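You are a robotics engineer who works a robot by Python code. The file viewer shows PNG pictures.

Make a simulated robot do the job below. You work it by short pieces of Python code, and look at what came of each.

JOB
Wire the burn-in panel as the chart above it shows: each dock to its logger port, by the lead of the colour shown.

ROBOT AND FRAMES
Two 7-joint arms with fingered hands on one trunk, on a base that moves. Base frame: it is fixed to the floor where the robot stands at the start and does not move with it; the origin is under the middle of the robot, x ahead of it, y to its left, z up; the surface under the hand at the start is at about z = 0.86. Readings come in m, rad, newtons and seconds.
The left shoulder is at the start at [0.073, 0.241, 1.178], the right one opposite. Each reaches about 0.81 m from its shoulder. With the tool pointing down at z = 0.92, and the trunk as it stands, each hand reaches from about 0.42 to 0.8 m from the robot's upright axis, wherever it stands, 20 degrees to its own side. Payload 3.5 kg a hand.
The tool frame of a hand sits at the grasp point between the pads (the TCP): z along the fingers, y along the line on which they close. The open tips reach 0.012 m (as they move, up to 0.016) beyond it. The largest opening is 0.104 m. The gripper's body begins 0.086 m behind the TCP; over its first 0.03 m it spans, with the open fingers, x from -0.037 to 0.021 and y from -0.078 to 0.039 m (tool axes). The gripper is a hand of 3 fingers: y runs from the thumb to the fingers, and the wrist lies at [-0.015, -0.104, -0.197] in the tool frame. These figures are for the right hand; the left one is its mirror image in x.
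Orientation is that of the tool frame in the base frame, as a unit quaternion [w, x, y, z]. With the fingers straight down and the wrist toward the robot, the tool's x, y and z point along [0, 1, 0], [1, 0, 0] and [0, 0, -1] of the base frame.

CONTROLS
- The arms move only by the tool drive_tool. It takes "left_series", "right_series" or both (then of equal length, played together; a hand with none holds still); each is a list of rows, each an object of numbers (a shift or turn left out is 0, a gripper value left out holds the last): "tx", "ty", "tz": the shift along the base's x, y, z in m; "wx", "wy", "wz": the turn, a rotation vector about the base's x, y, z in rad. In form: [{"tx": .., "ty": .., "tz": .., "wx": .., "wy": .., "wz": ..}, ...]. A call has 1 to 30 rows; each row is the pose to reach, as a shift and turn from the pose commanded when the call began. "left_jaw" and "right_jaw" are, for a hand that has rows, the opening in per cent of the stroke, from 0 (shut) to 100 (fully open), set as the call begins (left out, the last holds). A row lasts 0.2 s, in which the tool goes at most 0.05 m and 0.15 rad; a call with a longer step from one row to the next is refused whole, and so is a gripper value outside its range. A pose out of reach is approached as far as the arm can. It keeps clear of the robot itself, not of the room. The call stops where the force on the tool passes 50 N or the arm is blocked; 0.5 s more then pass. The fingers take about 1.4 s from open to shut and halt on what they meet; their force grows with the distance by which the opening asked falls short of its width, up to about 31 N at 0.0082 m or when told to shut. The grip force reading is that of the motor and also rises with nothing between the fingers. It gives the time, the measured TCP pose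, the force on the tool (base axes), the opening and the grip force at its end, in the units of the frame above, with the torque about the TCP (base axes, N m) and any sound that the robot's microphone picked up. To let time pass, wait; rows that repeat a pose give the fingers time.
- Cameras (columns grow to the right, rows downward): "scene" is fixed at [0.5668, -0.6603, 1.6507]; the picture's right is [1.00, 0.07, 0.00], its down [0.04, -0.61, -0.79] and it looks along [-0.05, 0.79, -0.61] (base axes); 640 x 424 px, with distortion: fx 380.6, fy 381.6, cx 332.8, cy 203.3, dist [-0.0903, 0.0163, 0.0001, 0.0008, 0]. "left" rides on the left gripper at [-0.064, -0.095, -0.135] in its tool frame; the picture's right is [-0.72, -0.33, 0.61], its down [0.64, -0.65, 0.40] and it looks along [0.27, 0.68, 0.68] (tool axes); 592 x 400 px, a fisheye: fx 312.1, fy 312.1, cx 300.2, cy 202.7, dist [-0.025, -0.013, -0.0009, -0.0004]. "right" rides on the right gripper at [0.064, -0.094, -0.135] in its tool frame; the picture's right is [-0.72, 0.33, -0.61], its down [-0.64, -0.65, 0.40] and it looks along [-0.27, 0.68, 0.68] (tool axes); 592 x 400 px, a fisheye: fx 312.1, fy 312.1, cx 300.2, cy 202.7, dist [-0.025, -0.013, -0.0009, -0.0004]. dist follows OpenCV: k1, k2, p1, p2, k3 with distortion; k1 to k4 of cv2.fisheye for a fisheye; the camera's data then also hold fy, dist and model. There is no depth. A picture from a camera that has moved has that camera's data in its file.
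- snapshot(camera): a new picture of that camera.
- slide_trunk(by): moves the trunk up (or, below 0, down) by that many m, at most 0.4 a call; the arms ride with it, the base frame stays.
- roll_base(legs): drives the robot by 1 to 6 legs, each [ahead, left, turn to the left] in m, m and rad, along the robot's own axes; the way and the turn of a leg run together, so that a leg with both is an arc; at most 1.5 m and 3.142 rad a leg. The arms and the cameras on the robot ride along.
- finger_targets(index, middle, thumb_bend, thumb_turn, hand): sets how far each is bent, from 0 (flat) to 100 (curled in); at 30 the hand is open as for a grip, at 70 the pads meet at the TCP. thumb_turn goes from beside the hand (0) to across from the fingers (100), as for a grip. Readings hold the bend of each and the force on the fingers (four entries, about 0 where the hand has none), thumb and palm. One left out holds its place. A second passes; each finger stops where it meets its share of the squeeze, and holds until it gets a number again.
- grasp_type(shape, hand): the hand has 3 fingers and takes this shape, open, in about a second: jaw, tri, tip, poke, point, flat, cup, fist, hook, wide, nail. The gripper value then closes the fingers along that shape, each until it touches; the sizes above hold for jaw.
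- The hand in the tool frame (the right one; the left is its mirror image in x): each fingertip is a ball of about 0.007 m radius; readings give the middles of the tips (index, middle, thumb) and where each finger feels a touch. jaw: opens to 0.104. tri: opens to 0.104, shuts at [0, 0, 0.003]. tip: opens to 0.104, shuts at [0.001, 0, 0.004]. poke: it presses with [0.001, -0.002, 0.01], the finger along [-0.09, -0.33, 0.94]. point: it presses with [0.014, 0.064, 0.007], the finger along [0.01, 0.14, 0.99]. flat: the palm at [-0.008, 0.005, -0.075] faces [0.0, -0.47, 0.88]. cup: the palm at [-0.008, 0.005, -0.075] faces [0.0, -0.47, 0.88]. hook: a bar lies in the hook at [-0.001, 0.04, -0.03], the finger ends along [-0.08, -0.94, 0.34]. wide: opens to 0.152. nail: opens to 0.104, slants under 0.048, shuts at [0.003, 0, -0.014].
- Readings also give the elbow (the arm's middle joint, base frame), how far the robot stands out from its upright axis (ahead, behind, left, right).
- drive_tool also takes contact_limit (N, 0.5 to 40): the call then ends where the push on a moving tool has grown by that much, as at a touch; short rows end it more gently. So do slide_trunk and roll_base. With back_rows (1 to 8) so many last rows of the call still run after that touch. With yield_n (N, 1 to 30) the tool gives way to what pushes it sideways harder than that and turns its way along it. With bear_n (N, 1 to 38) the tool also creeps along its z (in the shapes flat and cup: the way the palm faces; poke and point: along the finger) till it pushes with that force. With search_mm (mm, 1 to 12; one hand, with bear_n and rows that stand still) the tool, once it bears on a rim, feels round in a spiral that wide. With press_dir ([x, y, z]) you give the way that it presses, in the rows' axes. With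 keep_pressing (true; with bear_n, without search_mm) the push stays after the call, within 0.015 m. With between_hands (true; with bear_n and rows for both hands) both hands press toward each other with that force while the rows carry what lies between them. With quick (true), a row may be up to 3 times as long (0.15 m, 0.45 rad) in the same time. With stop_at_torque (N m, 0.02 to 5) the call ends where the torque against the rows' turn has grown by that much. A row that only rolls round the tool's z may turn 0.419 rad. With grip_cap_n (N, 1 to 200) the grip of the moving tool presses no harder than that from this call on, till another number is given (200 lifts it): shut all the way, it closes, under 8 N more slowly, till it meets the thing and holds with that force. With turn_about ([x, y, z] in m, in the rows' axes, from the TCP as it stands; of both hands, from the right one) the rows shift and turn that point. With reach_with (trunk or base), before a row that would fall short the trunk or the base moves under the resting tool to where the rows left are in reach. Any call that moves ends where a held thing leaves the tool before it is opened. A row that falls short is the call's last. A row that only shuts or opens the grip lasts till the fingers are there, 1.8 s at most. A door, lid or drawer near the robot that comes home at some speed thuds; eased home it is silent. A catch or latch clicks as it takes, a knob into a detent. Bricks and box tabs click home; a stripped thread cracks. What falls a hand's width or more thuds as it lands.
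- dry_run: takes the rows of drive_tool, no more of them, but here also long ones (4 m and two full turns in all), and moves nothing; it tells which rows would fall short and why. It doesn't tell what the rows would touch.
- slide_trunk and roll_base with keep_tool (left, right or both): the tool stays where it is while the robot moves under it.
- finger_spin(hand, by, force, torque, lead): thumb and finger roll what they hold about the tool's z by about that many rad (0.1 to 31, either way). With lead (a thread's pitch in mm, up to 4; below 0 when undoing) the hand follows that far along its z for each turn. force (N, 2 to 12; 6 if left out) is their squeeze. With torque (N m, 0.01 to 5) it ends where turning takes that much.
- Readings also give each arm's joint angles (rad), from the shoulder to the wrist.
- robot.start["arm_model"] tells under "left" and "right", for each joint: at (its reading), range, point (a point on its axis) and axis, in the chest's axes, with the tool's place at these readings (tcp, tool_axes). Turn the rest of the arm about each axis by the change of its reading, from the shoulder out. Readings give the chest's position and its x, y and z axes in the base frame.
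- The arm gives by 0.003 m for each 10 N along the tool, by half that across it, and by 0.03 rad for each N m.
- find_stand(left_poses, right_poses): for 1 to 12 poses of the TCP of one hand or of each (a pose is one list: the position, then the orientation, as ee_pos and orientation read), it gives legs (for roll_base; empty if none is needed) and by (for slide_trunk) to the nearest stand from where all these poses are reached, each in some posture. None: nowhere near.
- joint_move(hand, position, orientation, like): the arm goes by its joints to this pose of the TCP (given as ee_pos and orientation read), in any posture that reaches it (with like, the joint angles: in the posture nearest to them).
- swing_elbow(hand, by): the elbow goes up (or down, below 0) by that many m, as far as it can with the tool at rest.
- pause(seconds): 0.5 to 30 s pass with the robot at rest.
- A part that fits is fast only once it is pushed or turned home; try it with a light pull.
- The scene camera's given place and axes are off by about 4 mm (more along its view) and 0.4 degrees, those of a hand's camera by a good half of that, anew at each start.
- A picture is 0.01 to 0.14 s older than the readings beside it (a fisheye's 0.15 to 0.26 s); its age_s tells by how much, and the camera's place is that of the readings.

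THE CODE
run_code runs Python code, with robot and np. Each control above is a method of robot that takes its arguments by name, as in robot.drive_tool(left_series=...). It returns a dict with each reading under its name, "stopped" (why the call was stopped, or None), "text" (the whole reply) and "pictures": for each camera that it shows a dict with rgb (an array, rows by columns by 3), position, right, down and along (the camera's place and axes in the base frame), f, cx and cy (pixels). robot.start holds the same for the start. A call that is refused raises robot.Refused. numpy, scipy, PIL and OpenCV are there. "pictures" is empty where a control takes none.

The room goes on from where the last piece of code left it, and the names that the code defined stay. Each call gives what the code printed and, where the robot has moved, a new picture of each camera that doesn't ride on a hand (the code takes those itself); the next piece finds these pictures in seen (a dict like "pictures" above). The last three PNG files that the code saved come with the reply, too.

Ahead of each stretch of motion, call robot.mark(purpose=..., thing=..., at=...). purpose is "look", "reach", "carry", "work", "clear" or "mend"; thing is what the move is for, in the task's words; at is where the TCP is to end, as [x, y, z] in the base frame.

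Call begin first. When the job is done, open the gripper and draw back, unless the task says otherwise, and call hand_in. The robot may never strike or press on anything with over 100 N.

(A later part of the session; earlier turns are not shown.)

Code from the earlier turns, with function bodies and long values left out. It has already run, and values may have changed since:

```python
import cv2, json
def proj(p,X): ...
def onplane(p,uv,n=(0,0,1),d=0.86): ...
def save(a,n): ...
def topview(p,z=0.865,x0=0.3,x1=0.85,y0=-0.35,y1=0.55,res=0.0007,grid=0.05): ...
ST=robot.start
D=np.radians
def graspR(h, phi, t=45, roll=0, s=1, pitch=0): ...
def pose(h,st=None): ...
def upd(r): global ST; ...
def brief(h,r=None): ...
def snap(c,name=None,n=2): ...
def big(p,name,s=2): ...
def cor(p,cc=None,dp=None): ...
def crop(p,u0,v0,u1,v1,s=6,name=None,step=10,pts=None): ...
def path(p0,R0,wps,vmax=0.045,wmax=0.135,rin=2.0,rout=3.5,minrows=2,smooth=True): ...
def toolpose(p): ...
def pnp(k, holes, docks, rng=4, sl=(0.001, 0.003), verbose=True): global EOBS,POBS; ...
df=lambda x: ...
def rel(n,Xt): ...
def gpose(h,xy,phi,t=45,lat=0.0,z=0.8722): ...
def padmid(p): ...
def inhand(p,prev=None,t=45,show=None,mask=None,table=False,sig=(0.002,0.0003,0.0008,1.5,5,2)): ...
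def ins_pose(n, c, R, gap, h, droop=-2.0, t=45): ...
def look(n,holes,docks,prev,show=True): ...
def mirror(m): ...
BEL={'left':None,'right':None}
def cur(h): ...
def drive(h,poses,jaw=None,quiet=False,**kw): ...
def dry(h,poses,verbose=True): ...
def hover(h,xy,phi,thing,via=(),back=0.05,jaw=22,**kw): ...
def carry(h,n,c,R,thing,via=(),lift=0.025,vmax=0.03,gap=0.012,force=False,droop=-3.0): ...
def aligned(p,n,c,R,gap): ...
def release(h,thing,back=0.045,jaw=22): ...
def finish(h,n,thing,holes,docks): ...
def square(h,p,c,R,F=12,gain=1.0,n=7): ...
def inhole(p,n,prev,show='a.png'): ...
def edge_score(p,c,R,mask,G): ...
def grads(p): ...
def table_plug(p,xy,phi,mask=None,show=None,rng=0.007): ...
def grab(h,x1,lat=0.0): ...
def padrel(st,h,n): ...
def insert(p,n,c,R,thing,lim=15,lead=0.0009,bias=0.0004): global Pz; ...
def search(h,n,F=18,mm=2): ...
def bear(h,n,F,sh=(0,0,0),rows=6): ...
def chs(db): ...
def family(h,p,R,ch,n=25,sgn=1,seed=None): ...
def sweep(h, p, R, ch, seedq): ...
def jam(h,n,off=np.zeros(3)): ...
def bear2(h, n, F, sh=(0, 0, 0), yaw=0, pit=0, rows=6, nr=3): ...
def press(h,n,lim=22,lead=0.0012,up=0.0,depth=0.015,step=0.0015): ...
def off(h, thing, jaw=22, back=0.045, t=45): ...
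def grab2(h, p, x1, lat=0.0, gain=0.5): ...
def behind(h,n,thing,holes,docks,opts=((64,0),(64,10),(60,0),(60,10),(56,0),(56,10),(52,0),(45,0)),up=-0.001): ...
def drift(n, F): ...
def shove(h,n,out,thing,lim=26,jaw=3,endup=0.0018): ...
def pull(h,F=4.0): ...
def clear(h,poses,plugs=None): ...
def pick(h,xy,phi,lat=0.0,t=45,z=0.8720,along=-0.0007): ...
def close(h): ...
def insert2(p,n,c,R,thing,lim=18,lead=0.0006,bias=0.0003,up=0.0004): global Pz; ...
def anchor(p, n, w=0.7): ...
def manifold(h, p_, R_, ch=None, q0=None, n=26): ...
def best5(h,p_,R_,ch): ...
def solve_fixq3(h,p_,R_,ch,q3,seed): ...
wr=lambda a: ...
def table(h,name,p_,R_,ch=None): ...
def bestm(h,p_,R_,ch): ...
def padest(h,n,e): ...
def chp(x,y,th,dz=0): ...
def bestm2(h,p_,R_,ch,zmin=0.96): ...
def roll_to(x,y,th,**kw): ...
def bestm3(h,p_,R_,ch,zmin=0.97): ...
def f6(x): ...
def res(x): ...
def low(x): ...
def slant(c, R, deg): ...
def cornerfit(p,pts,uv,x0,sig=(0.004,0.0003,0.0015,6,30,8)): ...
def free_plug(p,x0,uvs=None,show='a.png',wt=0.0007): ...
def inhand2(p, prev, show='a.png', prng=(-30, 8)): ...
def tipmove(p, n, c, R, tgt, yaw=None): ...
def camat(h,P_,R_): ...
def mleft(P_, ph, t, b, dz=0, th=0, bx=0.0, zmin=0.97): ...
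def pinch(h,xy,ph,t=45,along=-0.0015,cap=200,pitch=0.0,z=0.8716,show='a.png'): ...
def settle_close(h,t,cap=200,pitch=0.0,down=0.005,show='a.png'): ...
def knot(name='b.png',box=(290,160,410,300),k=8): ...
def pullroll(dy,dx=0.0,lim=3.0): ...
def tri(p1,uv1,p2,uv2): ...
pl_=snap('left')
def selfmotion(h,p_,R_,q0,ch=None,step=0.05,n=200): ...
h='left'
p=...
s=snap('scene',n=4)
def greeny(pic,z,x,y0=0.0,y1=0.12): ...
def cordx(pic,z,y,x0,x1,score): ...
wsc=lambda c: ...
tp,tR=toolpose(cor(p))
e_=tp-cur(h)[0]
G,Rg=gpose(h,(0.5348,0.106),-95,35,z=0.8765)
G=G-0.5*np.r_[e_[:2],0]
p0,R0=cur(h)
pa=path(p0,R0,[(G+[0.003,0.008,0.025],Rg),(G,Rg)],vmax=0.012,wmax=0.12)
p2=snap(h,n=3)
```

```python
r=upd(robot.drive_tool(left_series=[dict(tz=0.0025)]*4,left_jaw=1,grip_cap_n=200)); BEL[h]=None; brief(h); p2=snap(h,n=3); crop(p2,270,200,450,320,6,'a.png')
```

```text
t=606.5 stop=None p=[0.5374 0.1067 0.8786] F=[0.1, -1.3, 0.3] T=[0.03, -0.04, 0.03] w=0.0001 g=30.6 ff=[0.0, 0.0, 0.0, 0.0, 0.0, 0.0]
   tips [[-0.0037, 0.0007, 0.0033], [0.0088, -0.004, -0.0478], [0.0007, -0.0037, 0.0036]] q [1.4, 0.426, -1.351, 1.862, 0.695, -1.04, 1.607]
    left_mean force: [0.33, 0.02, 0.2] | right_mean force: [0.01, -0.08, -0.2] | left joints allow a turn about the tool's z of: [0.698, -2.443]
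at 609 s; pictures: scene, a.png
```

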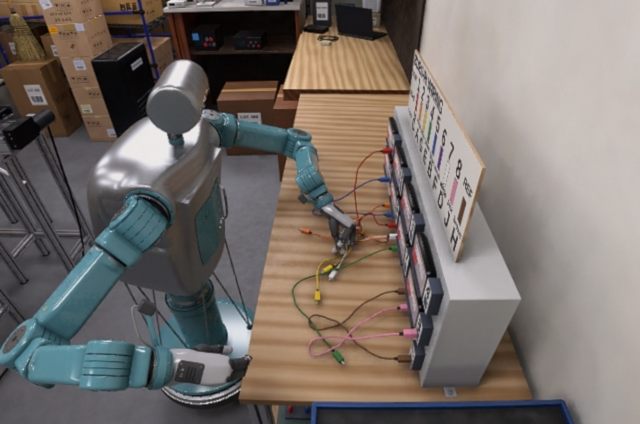

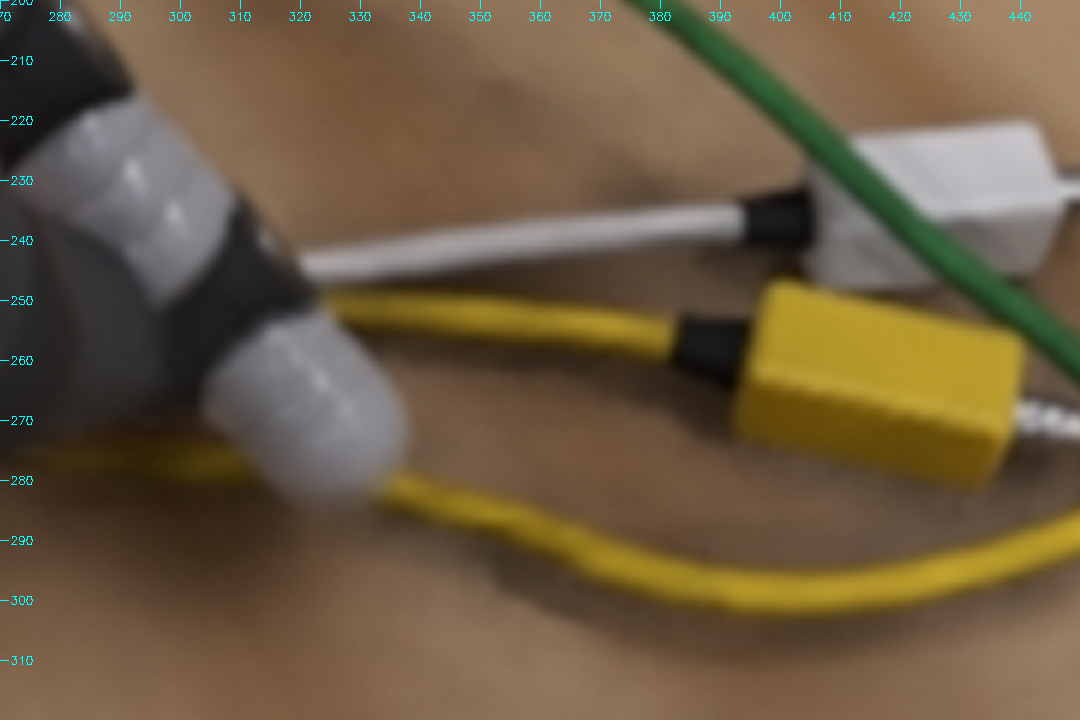

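```python
pc_=snap(h,n=2); big(pc_,'b.png')
robot.mark(purpose='mend',thing='white cord',at=pose(h)[0].tolist())
r=upd(robot.drive_tool(left_series=[dict(tz=0.002)]*4,left_jaw=15)); BEL[h]=None; brief(h); p2=snap(h,n=3); big(p2,'a.png')
```

```text
t=613.6 stop=None p=[0.5363 0.1063 0.8808] F=[0.3, -0.7, 0.4] T=[0.01, 0.0, -0.03] w=0.0161 g=0.0 ff=[0.0, 0.1, 0.0, 0.0, 0.1, 0.0]
   tips [[-0.0017, 0.0138, 0.0041], [0.0086, -0.0034, -0.0469], [0.001, -0.0149, 0.0032]] q [1.401, 0.426, -1.349, 1.868, 0.696, -1.045, 1.609]
    left_mean force: [0.19, -0.14, -0.18] | right_mean force: [-0.07, -0.06, 0.07] | left joints allow a turn about the tool's z of: [0.698, -2.443]
at 614 s; pictures: scene, b.png, a.png
```

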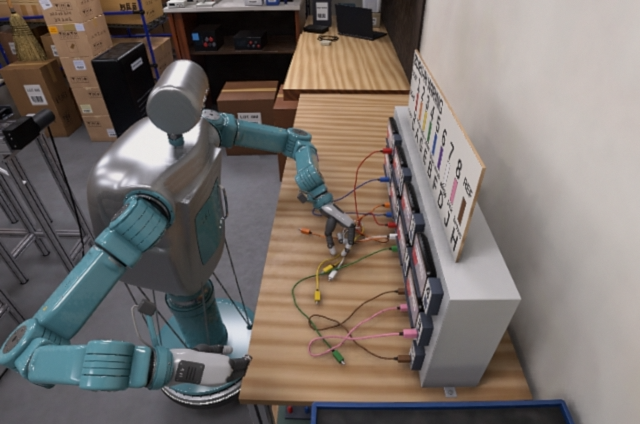

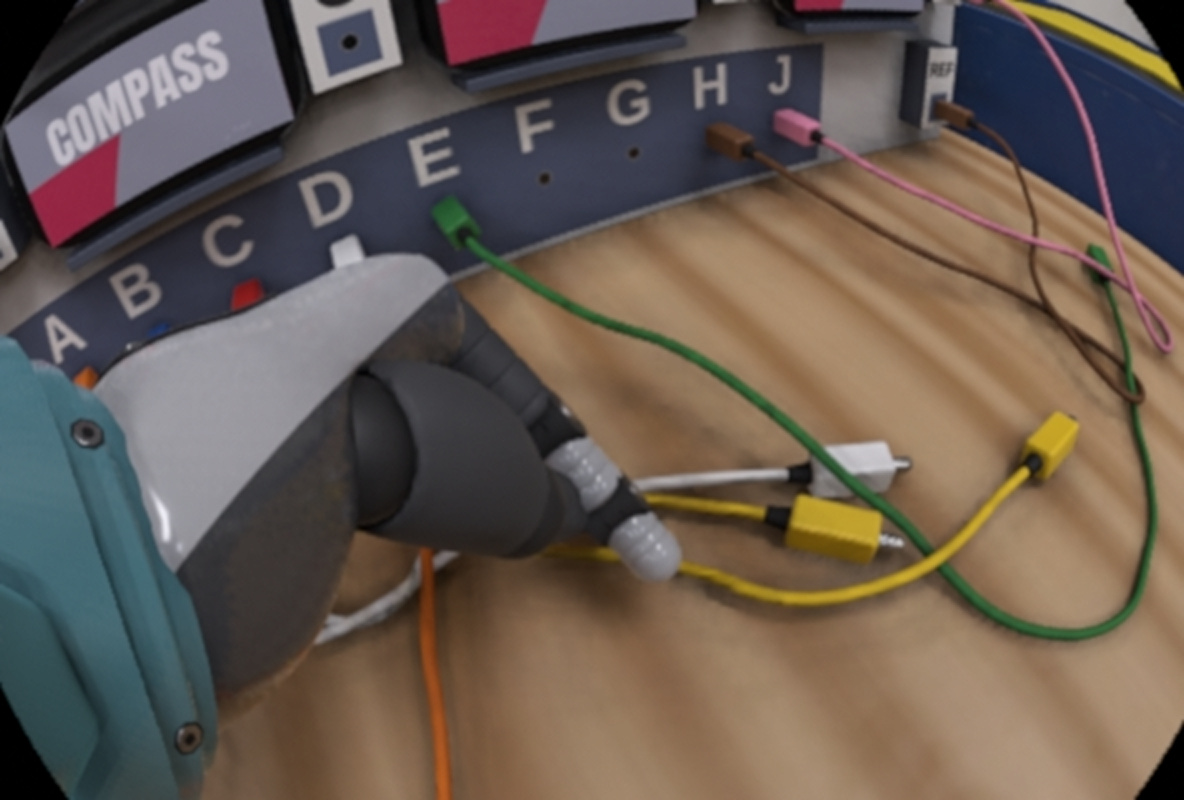

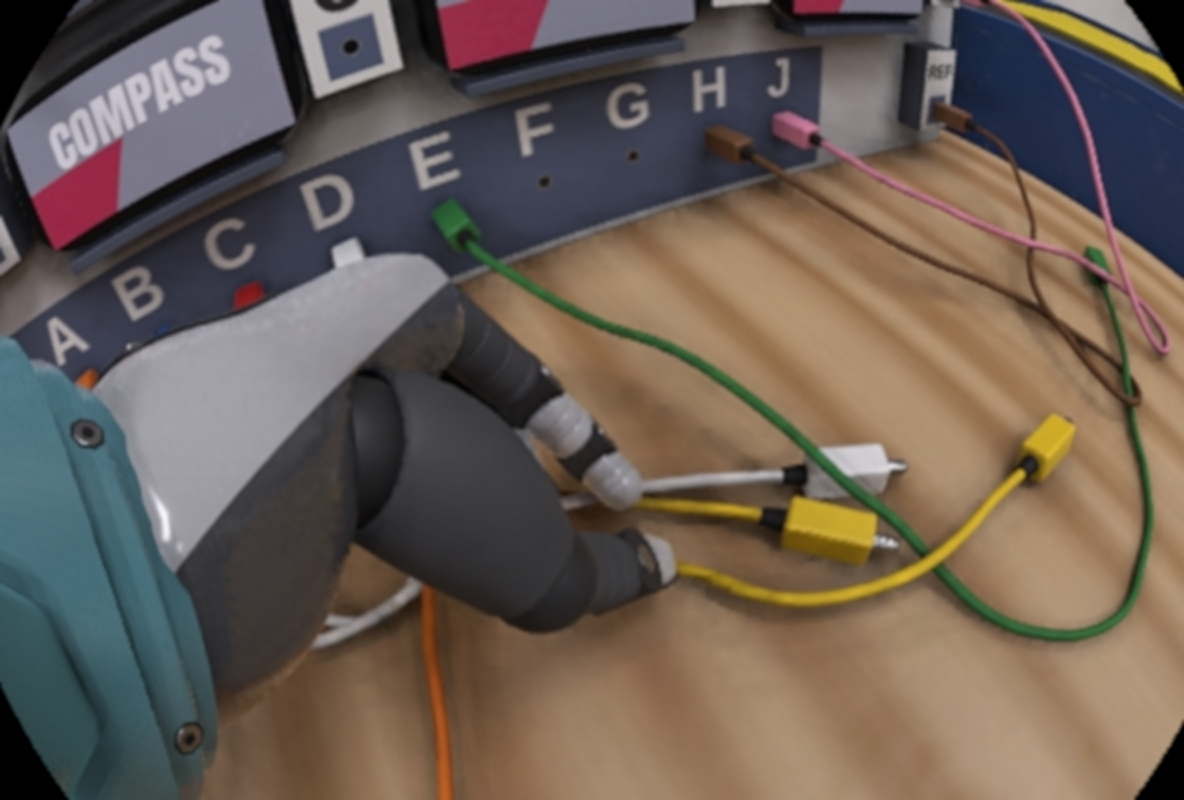

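```python
pnp(p2['name'],['6','F','G'],['6'],rng=5,sl=(0.002,0.005))
xw,_=table_plug(p2,(0.520,0.034),-116,show='a.png'); xy1,_=table_plug(p2,(0.510,0.054),-135,show='b.png')
s=snap('scene',n=4)
im=np.vstack([topview(cor(q),z=0.873,x0=0.47,x1=0.58,y0=-0.07,y1=0.12,res=0.0002,grid=0.01) for q in (p2,s)]); save(im,'c.png')
for x in (0.50,0.535,0.55,0.57):
    print(x,[(z,round(float(greeny(cor(s),z,x)),4),round(float(greeny(cor(p2),z,x)),4)) for z in (0.870,0.876,0.882,0.888)])
```

```text
pnp L243 holes [('6', [0.0, 0.2]), ('F', [0.0, 0.0]), ('G', [0.0, 0.0])] edges 14 rms 0.28 slack [-1.   0.7 -1.1 -1.2 -1.2 -0.2]
plug centre [0.5257 0.0331] phi,roll,pitch [-118.4    0.4   -2.2] score 0.86 rms 1.05 n 39
plug centre [0.5098 0.0519] phi,roll,pitch [-135.1    3.8    1.3] score 0.87 rms 0.91 n 42
0.5 [(0.87, 0.031, 0.0325), (0.876, 0.0255, 0.037), (0.882, 0.0201, 0.0416), (0.888, 0.0146, 0.0462)]
0.535 [(0.87, 0.0505, 0.039), (0.876, 0.0448, 0.0431), (0.882, 0.0391, 0.0475), (0.888, 0.0335, 0.0518)]
0.55 [(0.87, 0.0691, 0.0407), (0.876, 0.0571, 0.0452), (0.882, 0.0496, 0.0498), (0.888, 0.0432, 0.0544)]
0.57 [(0.87, 0.0706, 0.0445), (0.876, 0.065, 0.0493), (0.882, 0.0593, 0.0541), (0.888, 0.0624, 0.0591)]
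at 614 s; pictures: a.png, b.png, c.png
```

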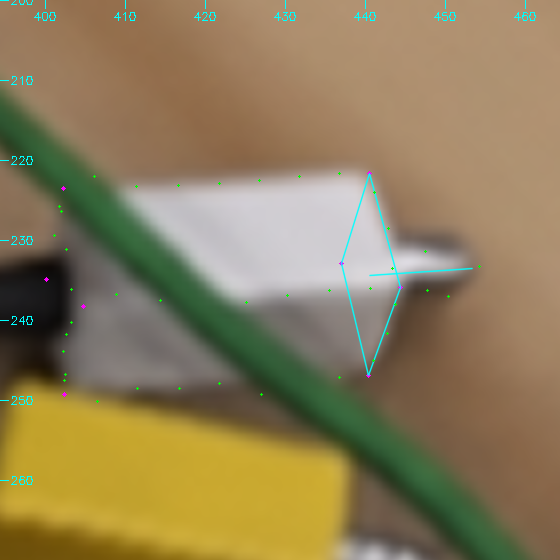

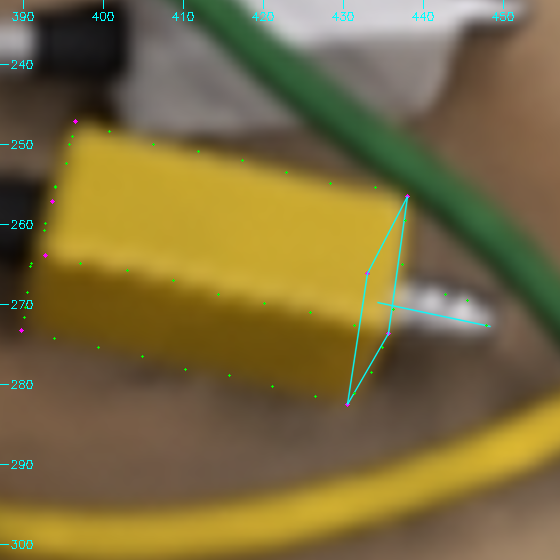

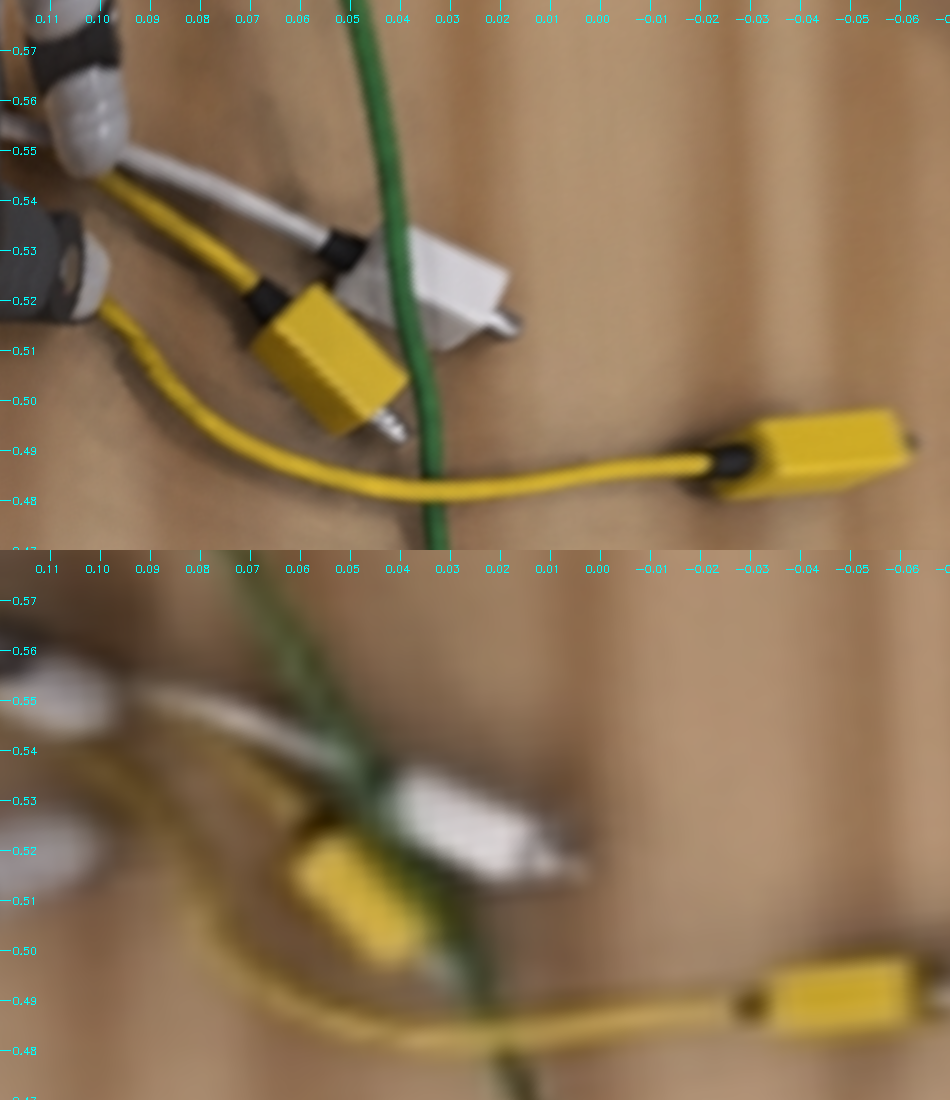

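```python
ph=-118.4; a_=np.array([np.cos(D(ph)),np.sin(D(ph)),0]); l_=np.array([-a_[1],a_[0],0])
G,Rg=gpose(h,xw[:2],ph,32,lat=0.0035); G=G+0.003*a_
tp,tR=toolpose(cor(p2)); p0,R0=cur(h); print('vision - reading',((tp-p0)*1e3).round(1))
Hh=G.copy(); Hh[2]=0.8845
pa=path(p0,R0,[(Hh-0.045*a_+[0,0,0.003],Rg),(Hh-0.02*a_,Rg),(Hh+0.004*a_,Rg)],vmax=0.01,wmax=0.1); print(len(pa)); r=dry(h,pa)
robot.mark(purpose='mend',thing='white plug under the green cord',at=G.tolist())
drive(h,pa[:4],jaw=28,quiet=True); drive(h,pa[4:],jaw=18); p2=snap(h,n=3); crop(p2,260,180,420,320,7,'a.png')
```

```text
vision - reading [-0.   0.6  0.1]
14
every row is in reach
t=617.0 stop=None p=[0.5266 0.0256 0.885 ] F=[0.6, -0.1, 0.6] T=[0.0, -0.01, 0.04] w=0.0183 g=0.0 ff=[0.0, 0.1, 0.0, 0.0, 0.0, 0.0]
   tips [[-0.0002, 0.016, 0.0038], [0.0087, -0.0038, -0.0471], [-0.0004, -0.0167, 0.0031]] q [1.52, 0.197, -1.412, 1.522, 1.119, -0.846, 1.052]
    left joints allow a turn about the tool's z of: [1.396, -1.571]
at 617 s; pictures: scene, a.png
```

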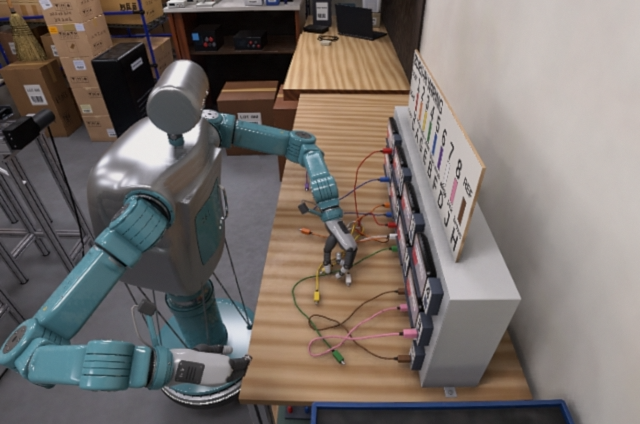

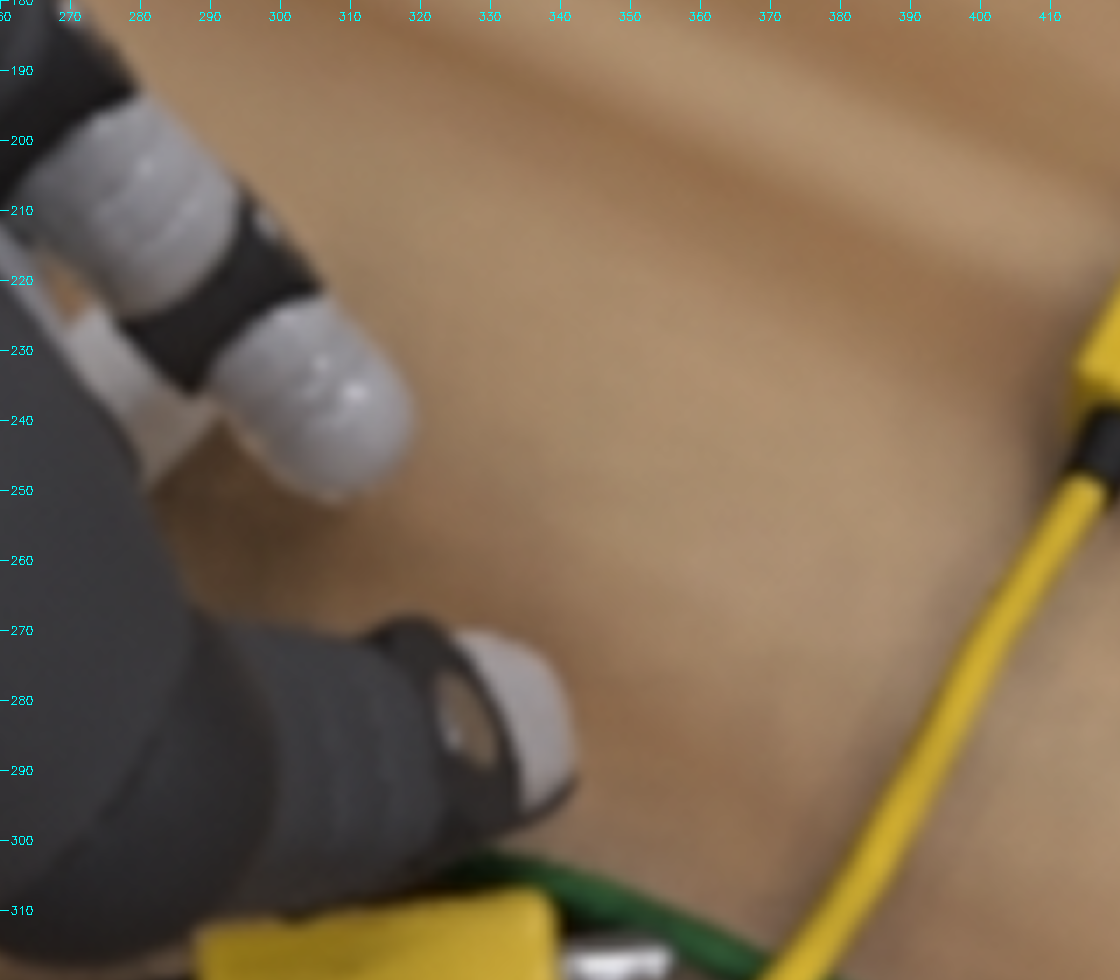

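```python
big(p2,'a.png'); s=knot('b.png',box=(300,225,380,305),k=12)
```

```text
at 617 s; pictures: a.png, b.png
```

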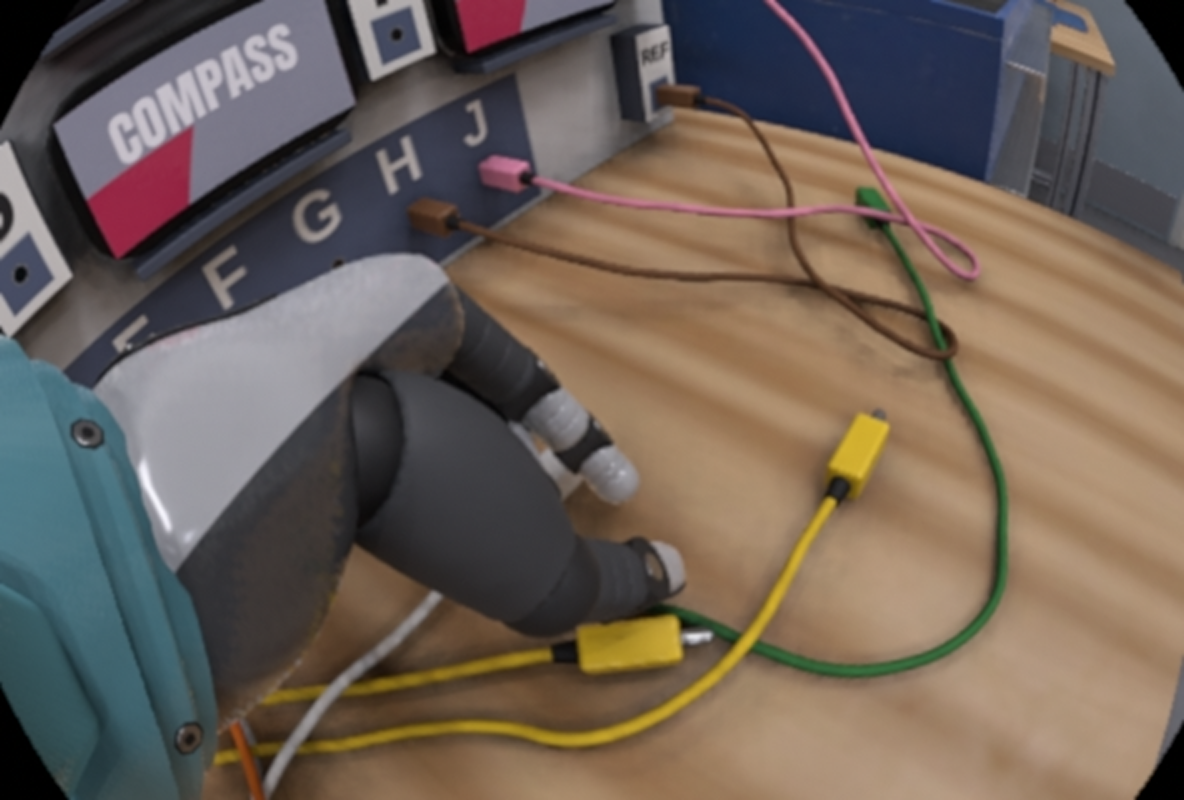

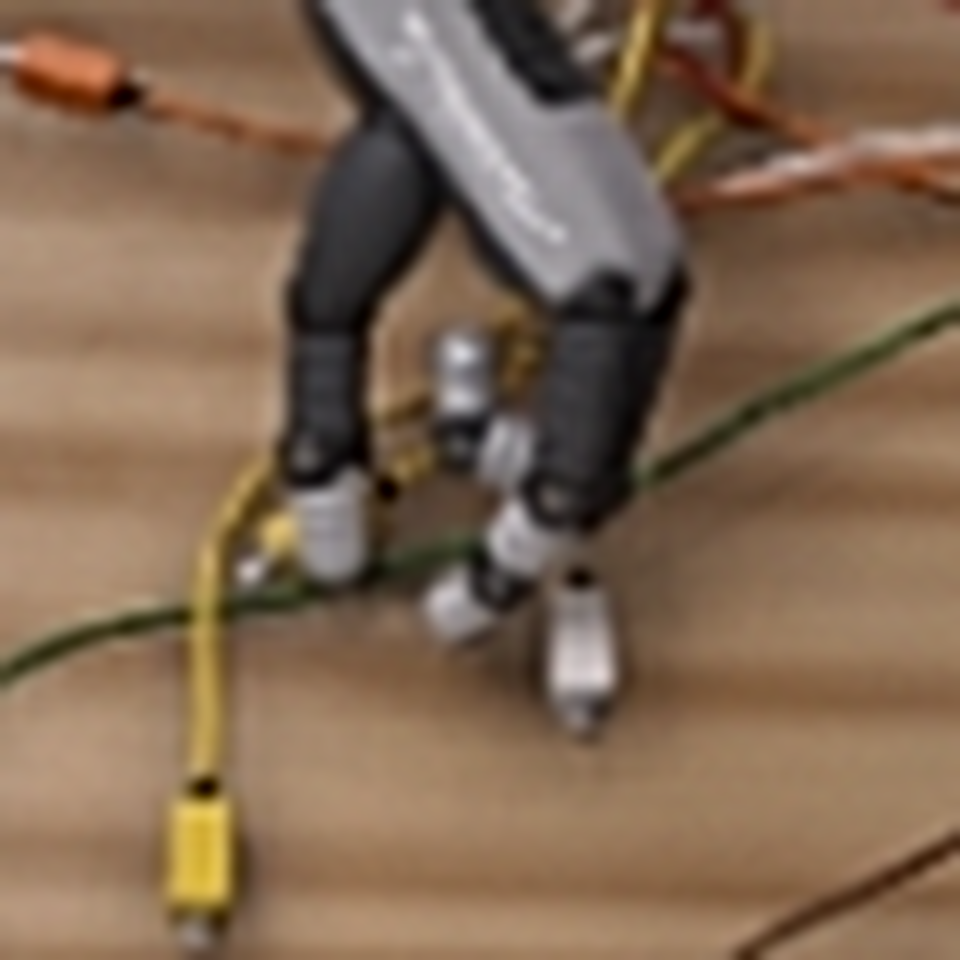

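```python
print(onplane(cor(s),np.array([300+582/12,225+650/12]),d=0.872))
Rg=graspR(h,-90,45); p0,R0=cur(h); Hv=np.array([0.561,0.080,0.897])
pa=path(p0,R0,[(p0+[0.005,0.005,0.018],R0),(np.array([0.552,0.06,0.908]),graspR(h,-100,41)),(Hv,Rg)],vmax=0.014,wmax=0.1); print(len(pa),clear(h,pa)); r=dry(h,pa)
robot.mark(purpose='mend',thing='white plug under the green cord',at=[0.561,0.015,0.872]); drive(h,pa,jaw=22); p2=snap(h,n=3); big(p2,'a.png')
```

```text
[0.5694 0.0118 0.872 ]
11 (0.0602, 10, 3, 'E')
every row is in reach
t=619.3 stop=None p=[0.5607 0.0803 0.8973] F=[-0.1, -0.8, 0.1] T=[0.01, 0.0, -0.01] w=0.022 g=0.0 ff=[0.0, 0.1, 0.1, 0.0, 0.1, 0.0]
   tips [[0.0006, 0.0181, 0.0038], [0.0087, -0.0038, -0.0471], [0.0001, -0.0184, 0.0028]] q [1.351, 0.374, -1.293, 1.787, 0.614, -0.948, 1.735]
    left joints allow a turn about the tool's z of: [2.443, -2.269]
at 619 s; pictures: scene, a.png
```

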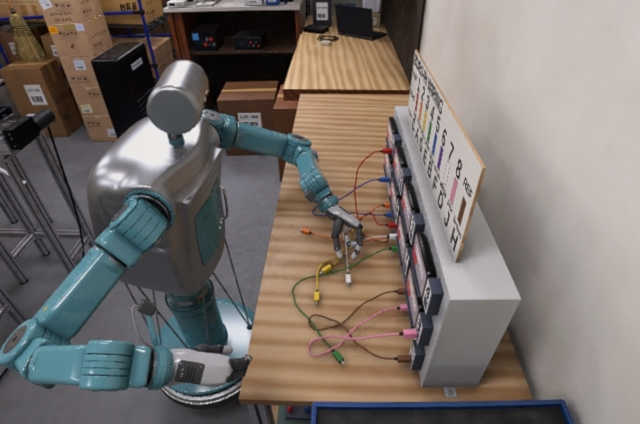

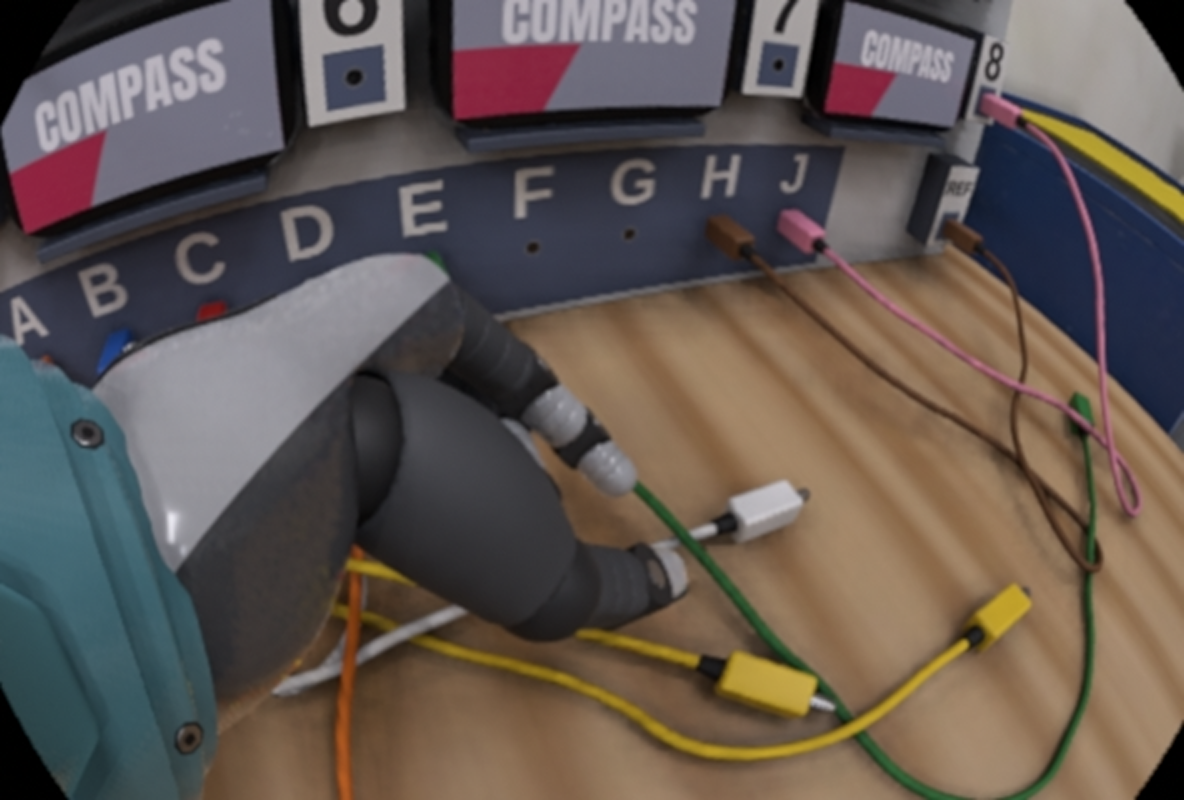

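```python
pnp(p2['name'],['6','7','F','G'],['6','7'],rng=5,sl=(0.002,0.005))
xw,_=table_plug(p2,(0.569,0.014),-90,show='a.png')
s=snap('scene',n=4)
im=np.vstack([topview(cor(q),z=0.870,x0=0.48,x1=0.62,y0=-0.07,y1=0.18,res=0.00025,grid=0.01) for q in (p2,s)]); save(im,'c.png')
for x in (0.50,0.52,0.535,0.55,0.57,0.585):
    print(x,[(z,round(float(greeny(cor(s),z,x,y1=0.08)),4),round(float(greeny(cor(p2),z,x,y1=0.08)),4)) for z in (0.864,0.870,0.876,0.882)])
```

```text
pnp L247 holes [('6', [-0.0, 0.3]), ('7', [-0.2, 0.1]), ('F', [0.2, -0.1]), ('G', [0.1, 0.0])] edges 30 rms 0.59 slack [ 2.7  0.5 -0.8 -3.4  5.  11.7]
plug centre [0.5672 0.0183] phi,roll,pitch [-86.    3.4   1. ] score 0.82 rms 0.81 n 43
0.5 [(0.864, 0.0318, 0.031), (0.87, 0.0263, 0.0342), (0.876, 0.0209, 0.0376), (0.882, 0.0154, 0.0416)]
0.52 [(0.864, 0.0408, 0.0386), (0.87, 0.0353, 0.0423), (0.876, 0.0297, 0.0459), (0.882, 0.0241, 0.0493)]
0.535 [(0.864, 0.0469, 0.0414), (0.87, 0.0413, 0.0449), (0.876, 0.0357, 0.0483), (0.882, 0.0302, 0.0519)]
0.55 [(0.864, 0.0547, 0.0442), (0.87, 0.0491, 0.0478), (0.876, 0.0435, 0.0514), (0.882, 0.038, 0.055)]
0.57 [(0.864, 0.067, 0.0489), (0.87, 0.0614, 0.0526), (0.876, 0.0471, 0.0564), (0.882, 0.028, 0.0601)]
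0.585 [(0.864, 0.0769, 0.0529), (0.87, 0.0725, 0.0568), (0.876, 0.0669, 0.0605), (0.882, 0.0613, 0.0677)]
at 619 s; pictures: a.png, c.png
```

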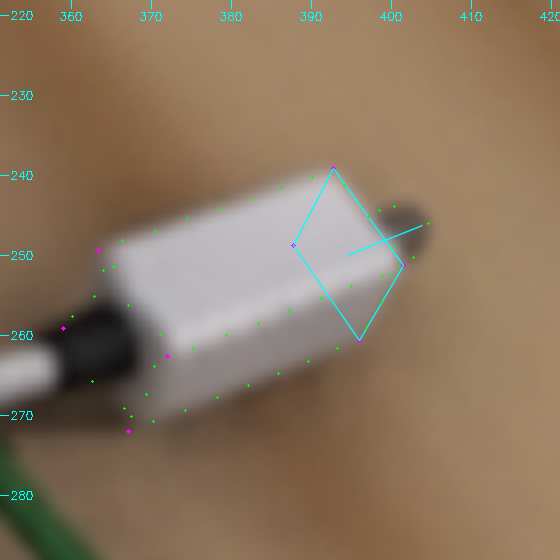

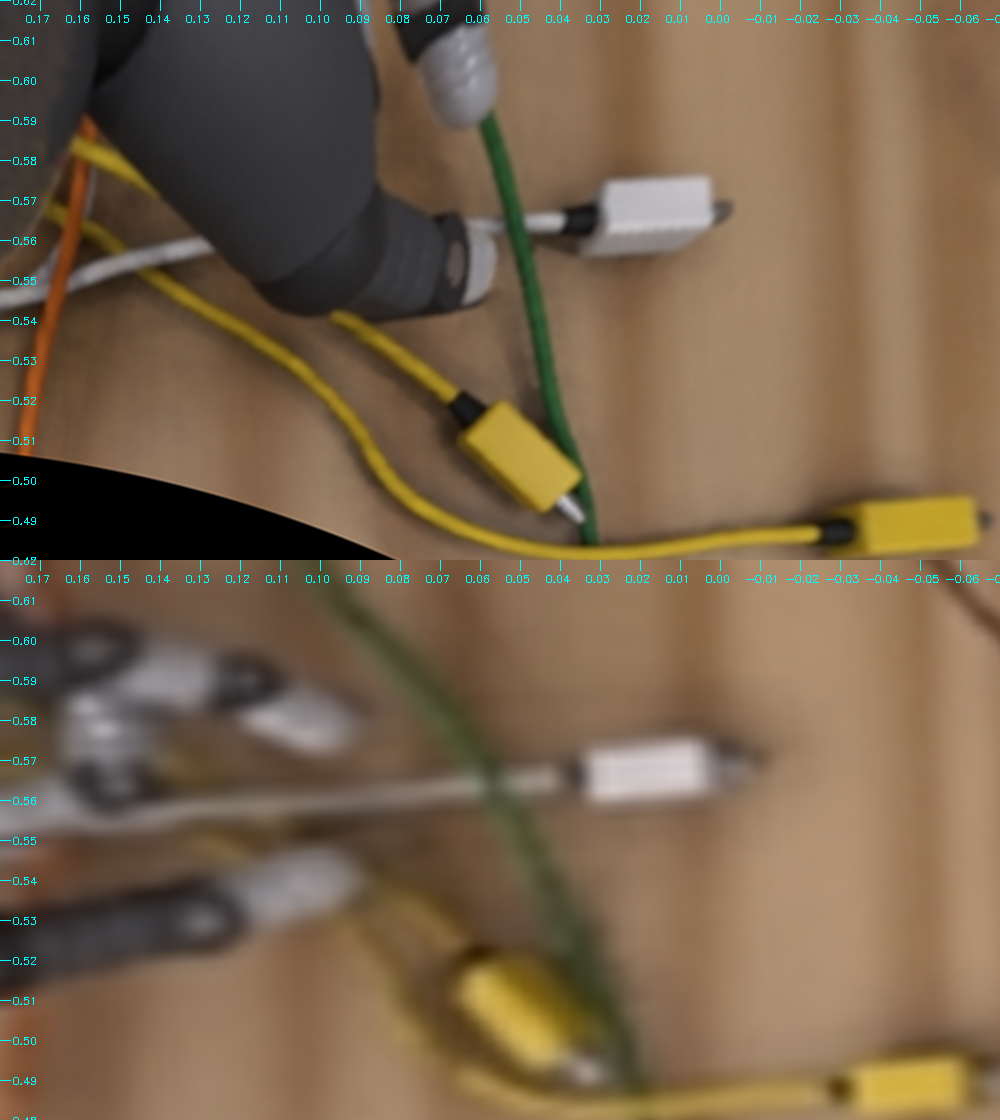

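```python
ph=-86.5; a_=np.array([np.cos(D(ph)),np.sin(D(ph)),0])
G,Rg=gpose(h,xw[:2],ph,52,z=0.8716); G=G-0.002*a_
tp,tR=toolpose(cor(p2)); p0,R0=cur(h); print('vision - cmd',((tp-p0)*1e3).round(1),((tp-pose(h)[0])*1e3).round(1))
G[:2]-=0.5*(tp-p0)[:2]
pa=path(p0,R0,[(G-0.056*a_+[0,0,0.004],Rg),(G-0.046*a_,Rg),(G-0.026*a_,Rg),(G-0.015*a_+[0,0,0.008],Rg),(G+[0,0,0.009],Rg)],vmax=0.006,wmax=0.06,rin=1,rout=2); print(len(pa),clear(h,pa)); r=dry(h,pa)
drive(h,pa,contact_limit=4); p2=snap(h,n=3); big(p2,'a.png')
```

```text
vision - cmd [-2.6 -2.1  1.7] [-2.3 -2.4  1.4]
16 (0.053, 4, 2, 'E')
every row is in reach
t=623.4 stop=None p=[0.5681 0.024  0.8805] F=[-0.2, -0.1, -0.1] T=[-0.01, -0.01, 0.02] w=0.0156 g=1.1 ff=[0.0, 0.0, 0.0, 0.0, 0.0, 0.0]
   tips [[-0.0006, 0.0132, 0.0043], [0.009, -0.0043, -0.0519], [0.0003, -0.0155, 0.0031]] q [1.248, 0.209, -1.281, 1.637, 0.403, -0.869, 1.873]
    left joints allow a turn about the tool's z of: [2.094, -2.094]
at 623 s; pictures: scene, a.png
```

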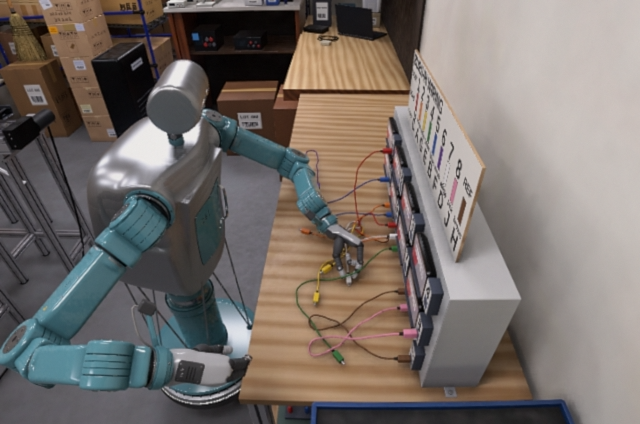

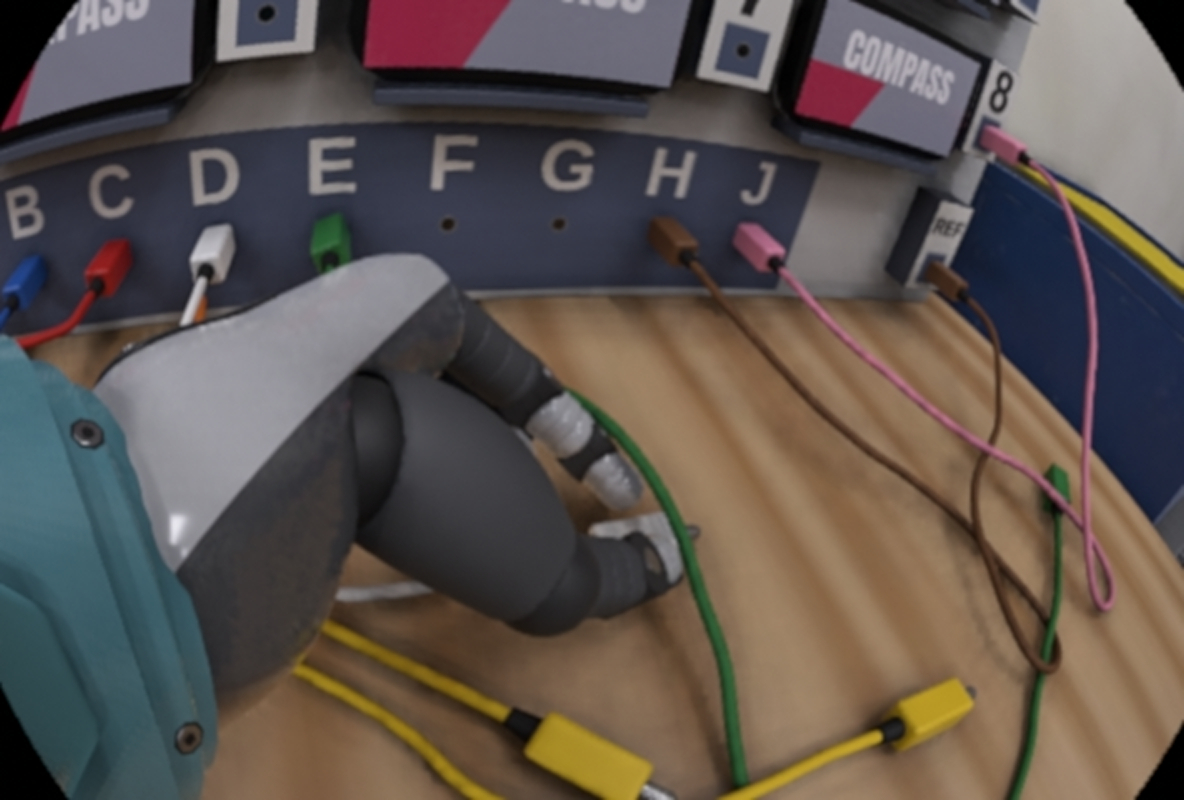

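```python
p0,R0=cur(h); print(p0,pose(h)[0])
pa=[(p0,R0)]+[(p0+(G-p0)*f-0.002*a_*f,R0) for f in (0.15,0.4,0.65,0.85,1,1.05)]
drive(h,pa,jaw=26,contact_limit=2.0); p2=snap(h,n=3); crop(p2,250,190,390,330,7,'a.png'); s=knot('b.png',box=(315,245,375,305),k=12)
```

```text
[0.5692 0.0238 0.8806] [0.5681 0.024  0.8805]
t=625.4 stop=None p=[0.569  0.026  0.8722] F=[-0.3, 0.2, 0.2] T=[-0.04, -0.01, 0.02] w=0.028 g=0.1 ff=[0.0, 0.0, 0.0, 0.0, 0.0, 0.0]
   tips [[0.0007, 0.0201, 0.0044], [0.0084, -0.0037, -0.0473], [0.0, -0.0207, 0.0029]] q [1.23, 0.211, -1.285, 1.628, 0.387, -0.852, 1.871]
    left joints allow a turn about the tool's z of: [2.094, -2.094]
at 625 s; pictures: scene, a.png, b.png
```

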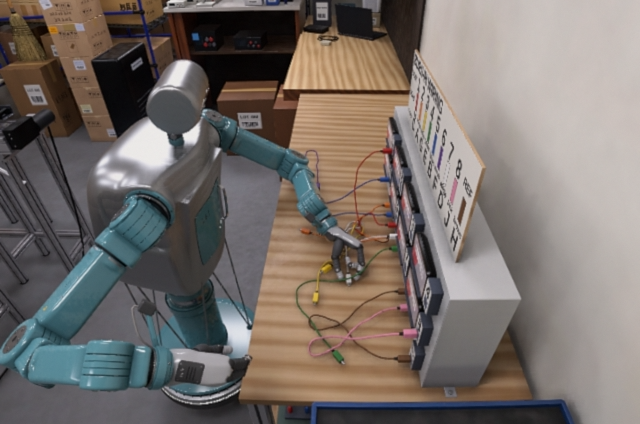

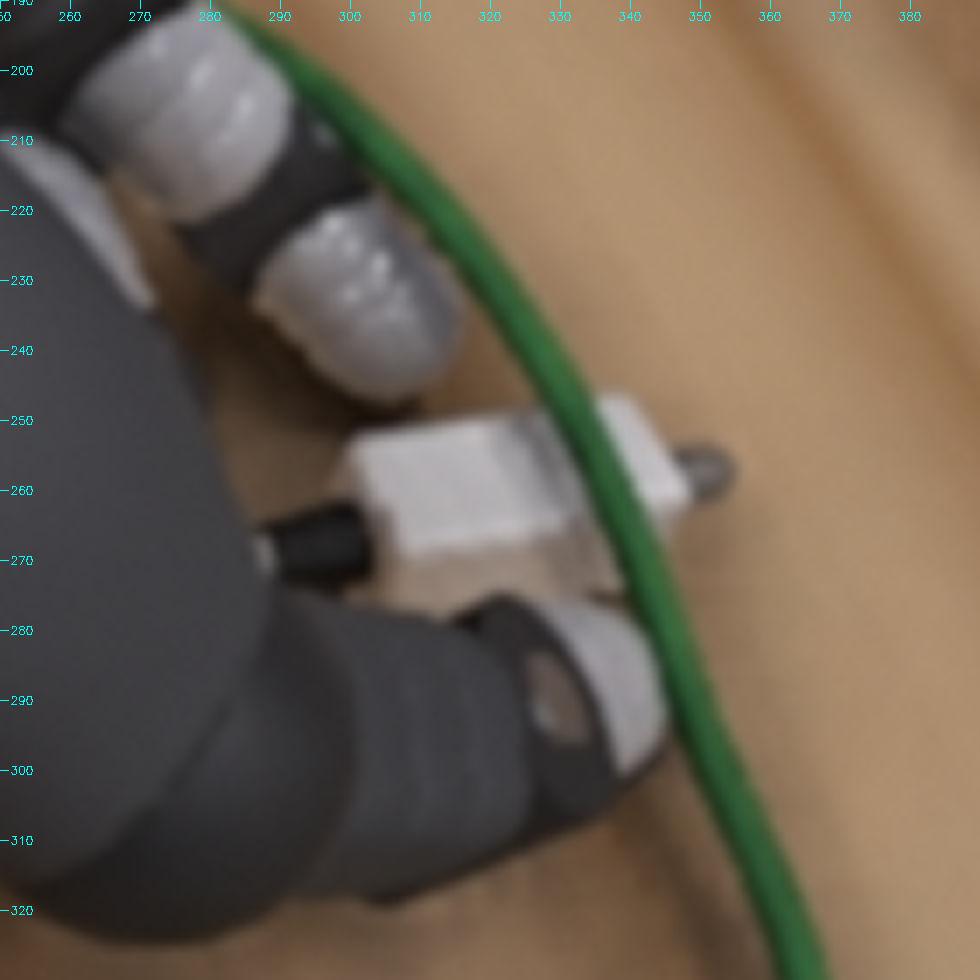

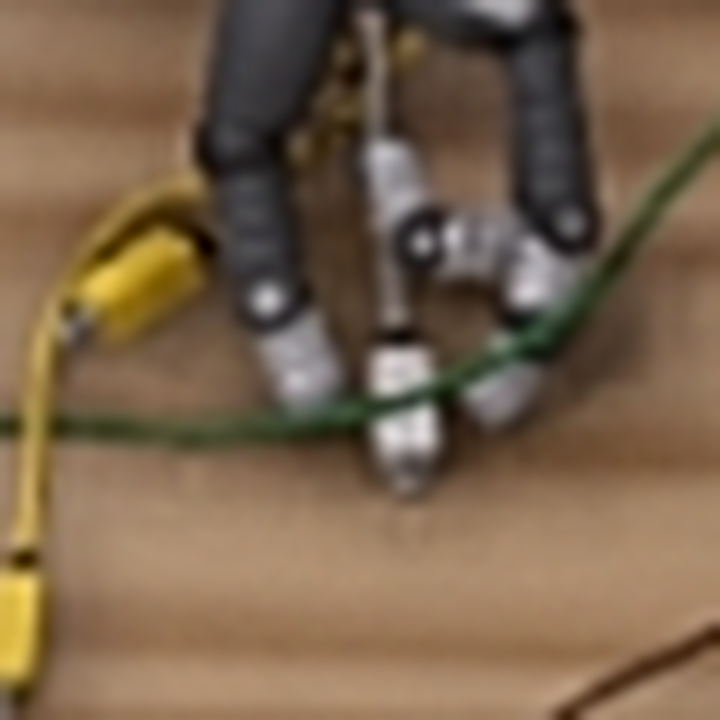

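```python
p0,R0=cur(h); drive(h,[(p0+a_*0.003,R0)]*4,jaw=0,grip_cap_n=200)
if 0.006<ST['left_width']<0.015 and ST['left_finger forces'][0]>3:
    BEL[h]=None; p0,R0=cur(h); tgt=p0-0.066*a_+[0,0,0.008]
    robot.mark(purpose='mend',thing='white plug, out from under the green cord',at=tgt.tolist())
    drive(h,path(p0,R0,[(p0-0.03*a_+[0,0,0.0015],R0),(tgt,R0)],vmax=0.012),contact_limit=4)
p2=snap(h,n=2); big(p2,'a.png')
```

```text
t=626.7 stop=None p=[0.5684 0.0236 0.8719] F=[-0.5, 0.6, 0.0] T=[0.0, 0.01, -0.02] w=0.0101 g=31.4 ff=[5.3, 0.1, 0.0, 0.0, 5.2, 0.1]
   tips [[-0.0014, 0.0102, 0.0039], [0.0084, -0.0037, -0.0473], [0.0005, -0.013, 0.0031]] q [1.23, 0.204, -1.285, 1.62, 0.387, -0.85, 1.869]
    left_mean force: [0.11, 0.45, -0.24] | left_touch: [[-0.0013, 0.0047, 0.0039], -, [0.0002, -0.0079, 0.0025]] | right_mean force: [0.18, 0.25, 0.22] | left joints allow a turn about the tool's z of: [2.094, -1.92]
t=630.3 stop=None p=[0.5674 0.0892 0.8795] F=[-0.1, -0.6, -0.4] T=[-0.03, 0.0, 0.0] w=0.0051 g=31.1 ff=[30.6, 0.0, 0.1, 0.1, 30.5, 0.0]
   tips [[-0.0028, 0.0093, 0.0042], [0.0088, -0.0021, -0.0594], [0.0045, -0.0102, 0.0015]] q [1.225, 0.412, -1.257, 1.794, 0.468, -0.834, 1.834]
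    left_touch: [[-0.0006, 0.0062, 0.0038], -, [0.0037, -0.0058, 0.002]] | left joints allow a turn about the tool's z of: [2.443, -2.618]
at 630 s; pictures: scene, a.png
```

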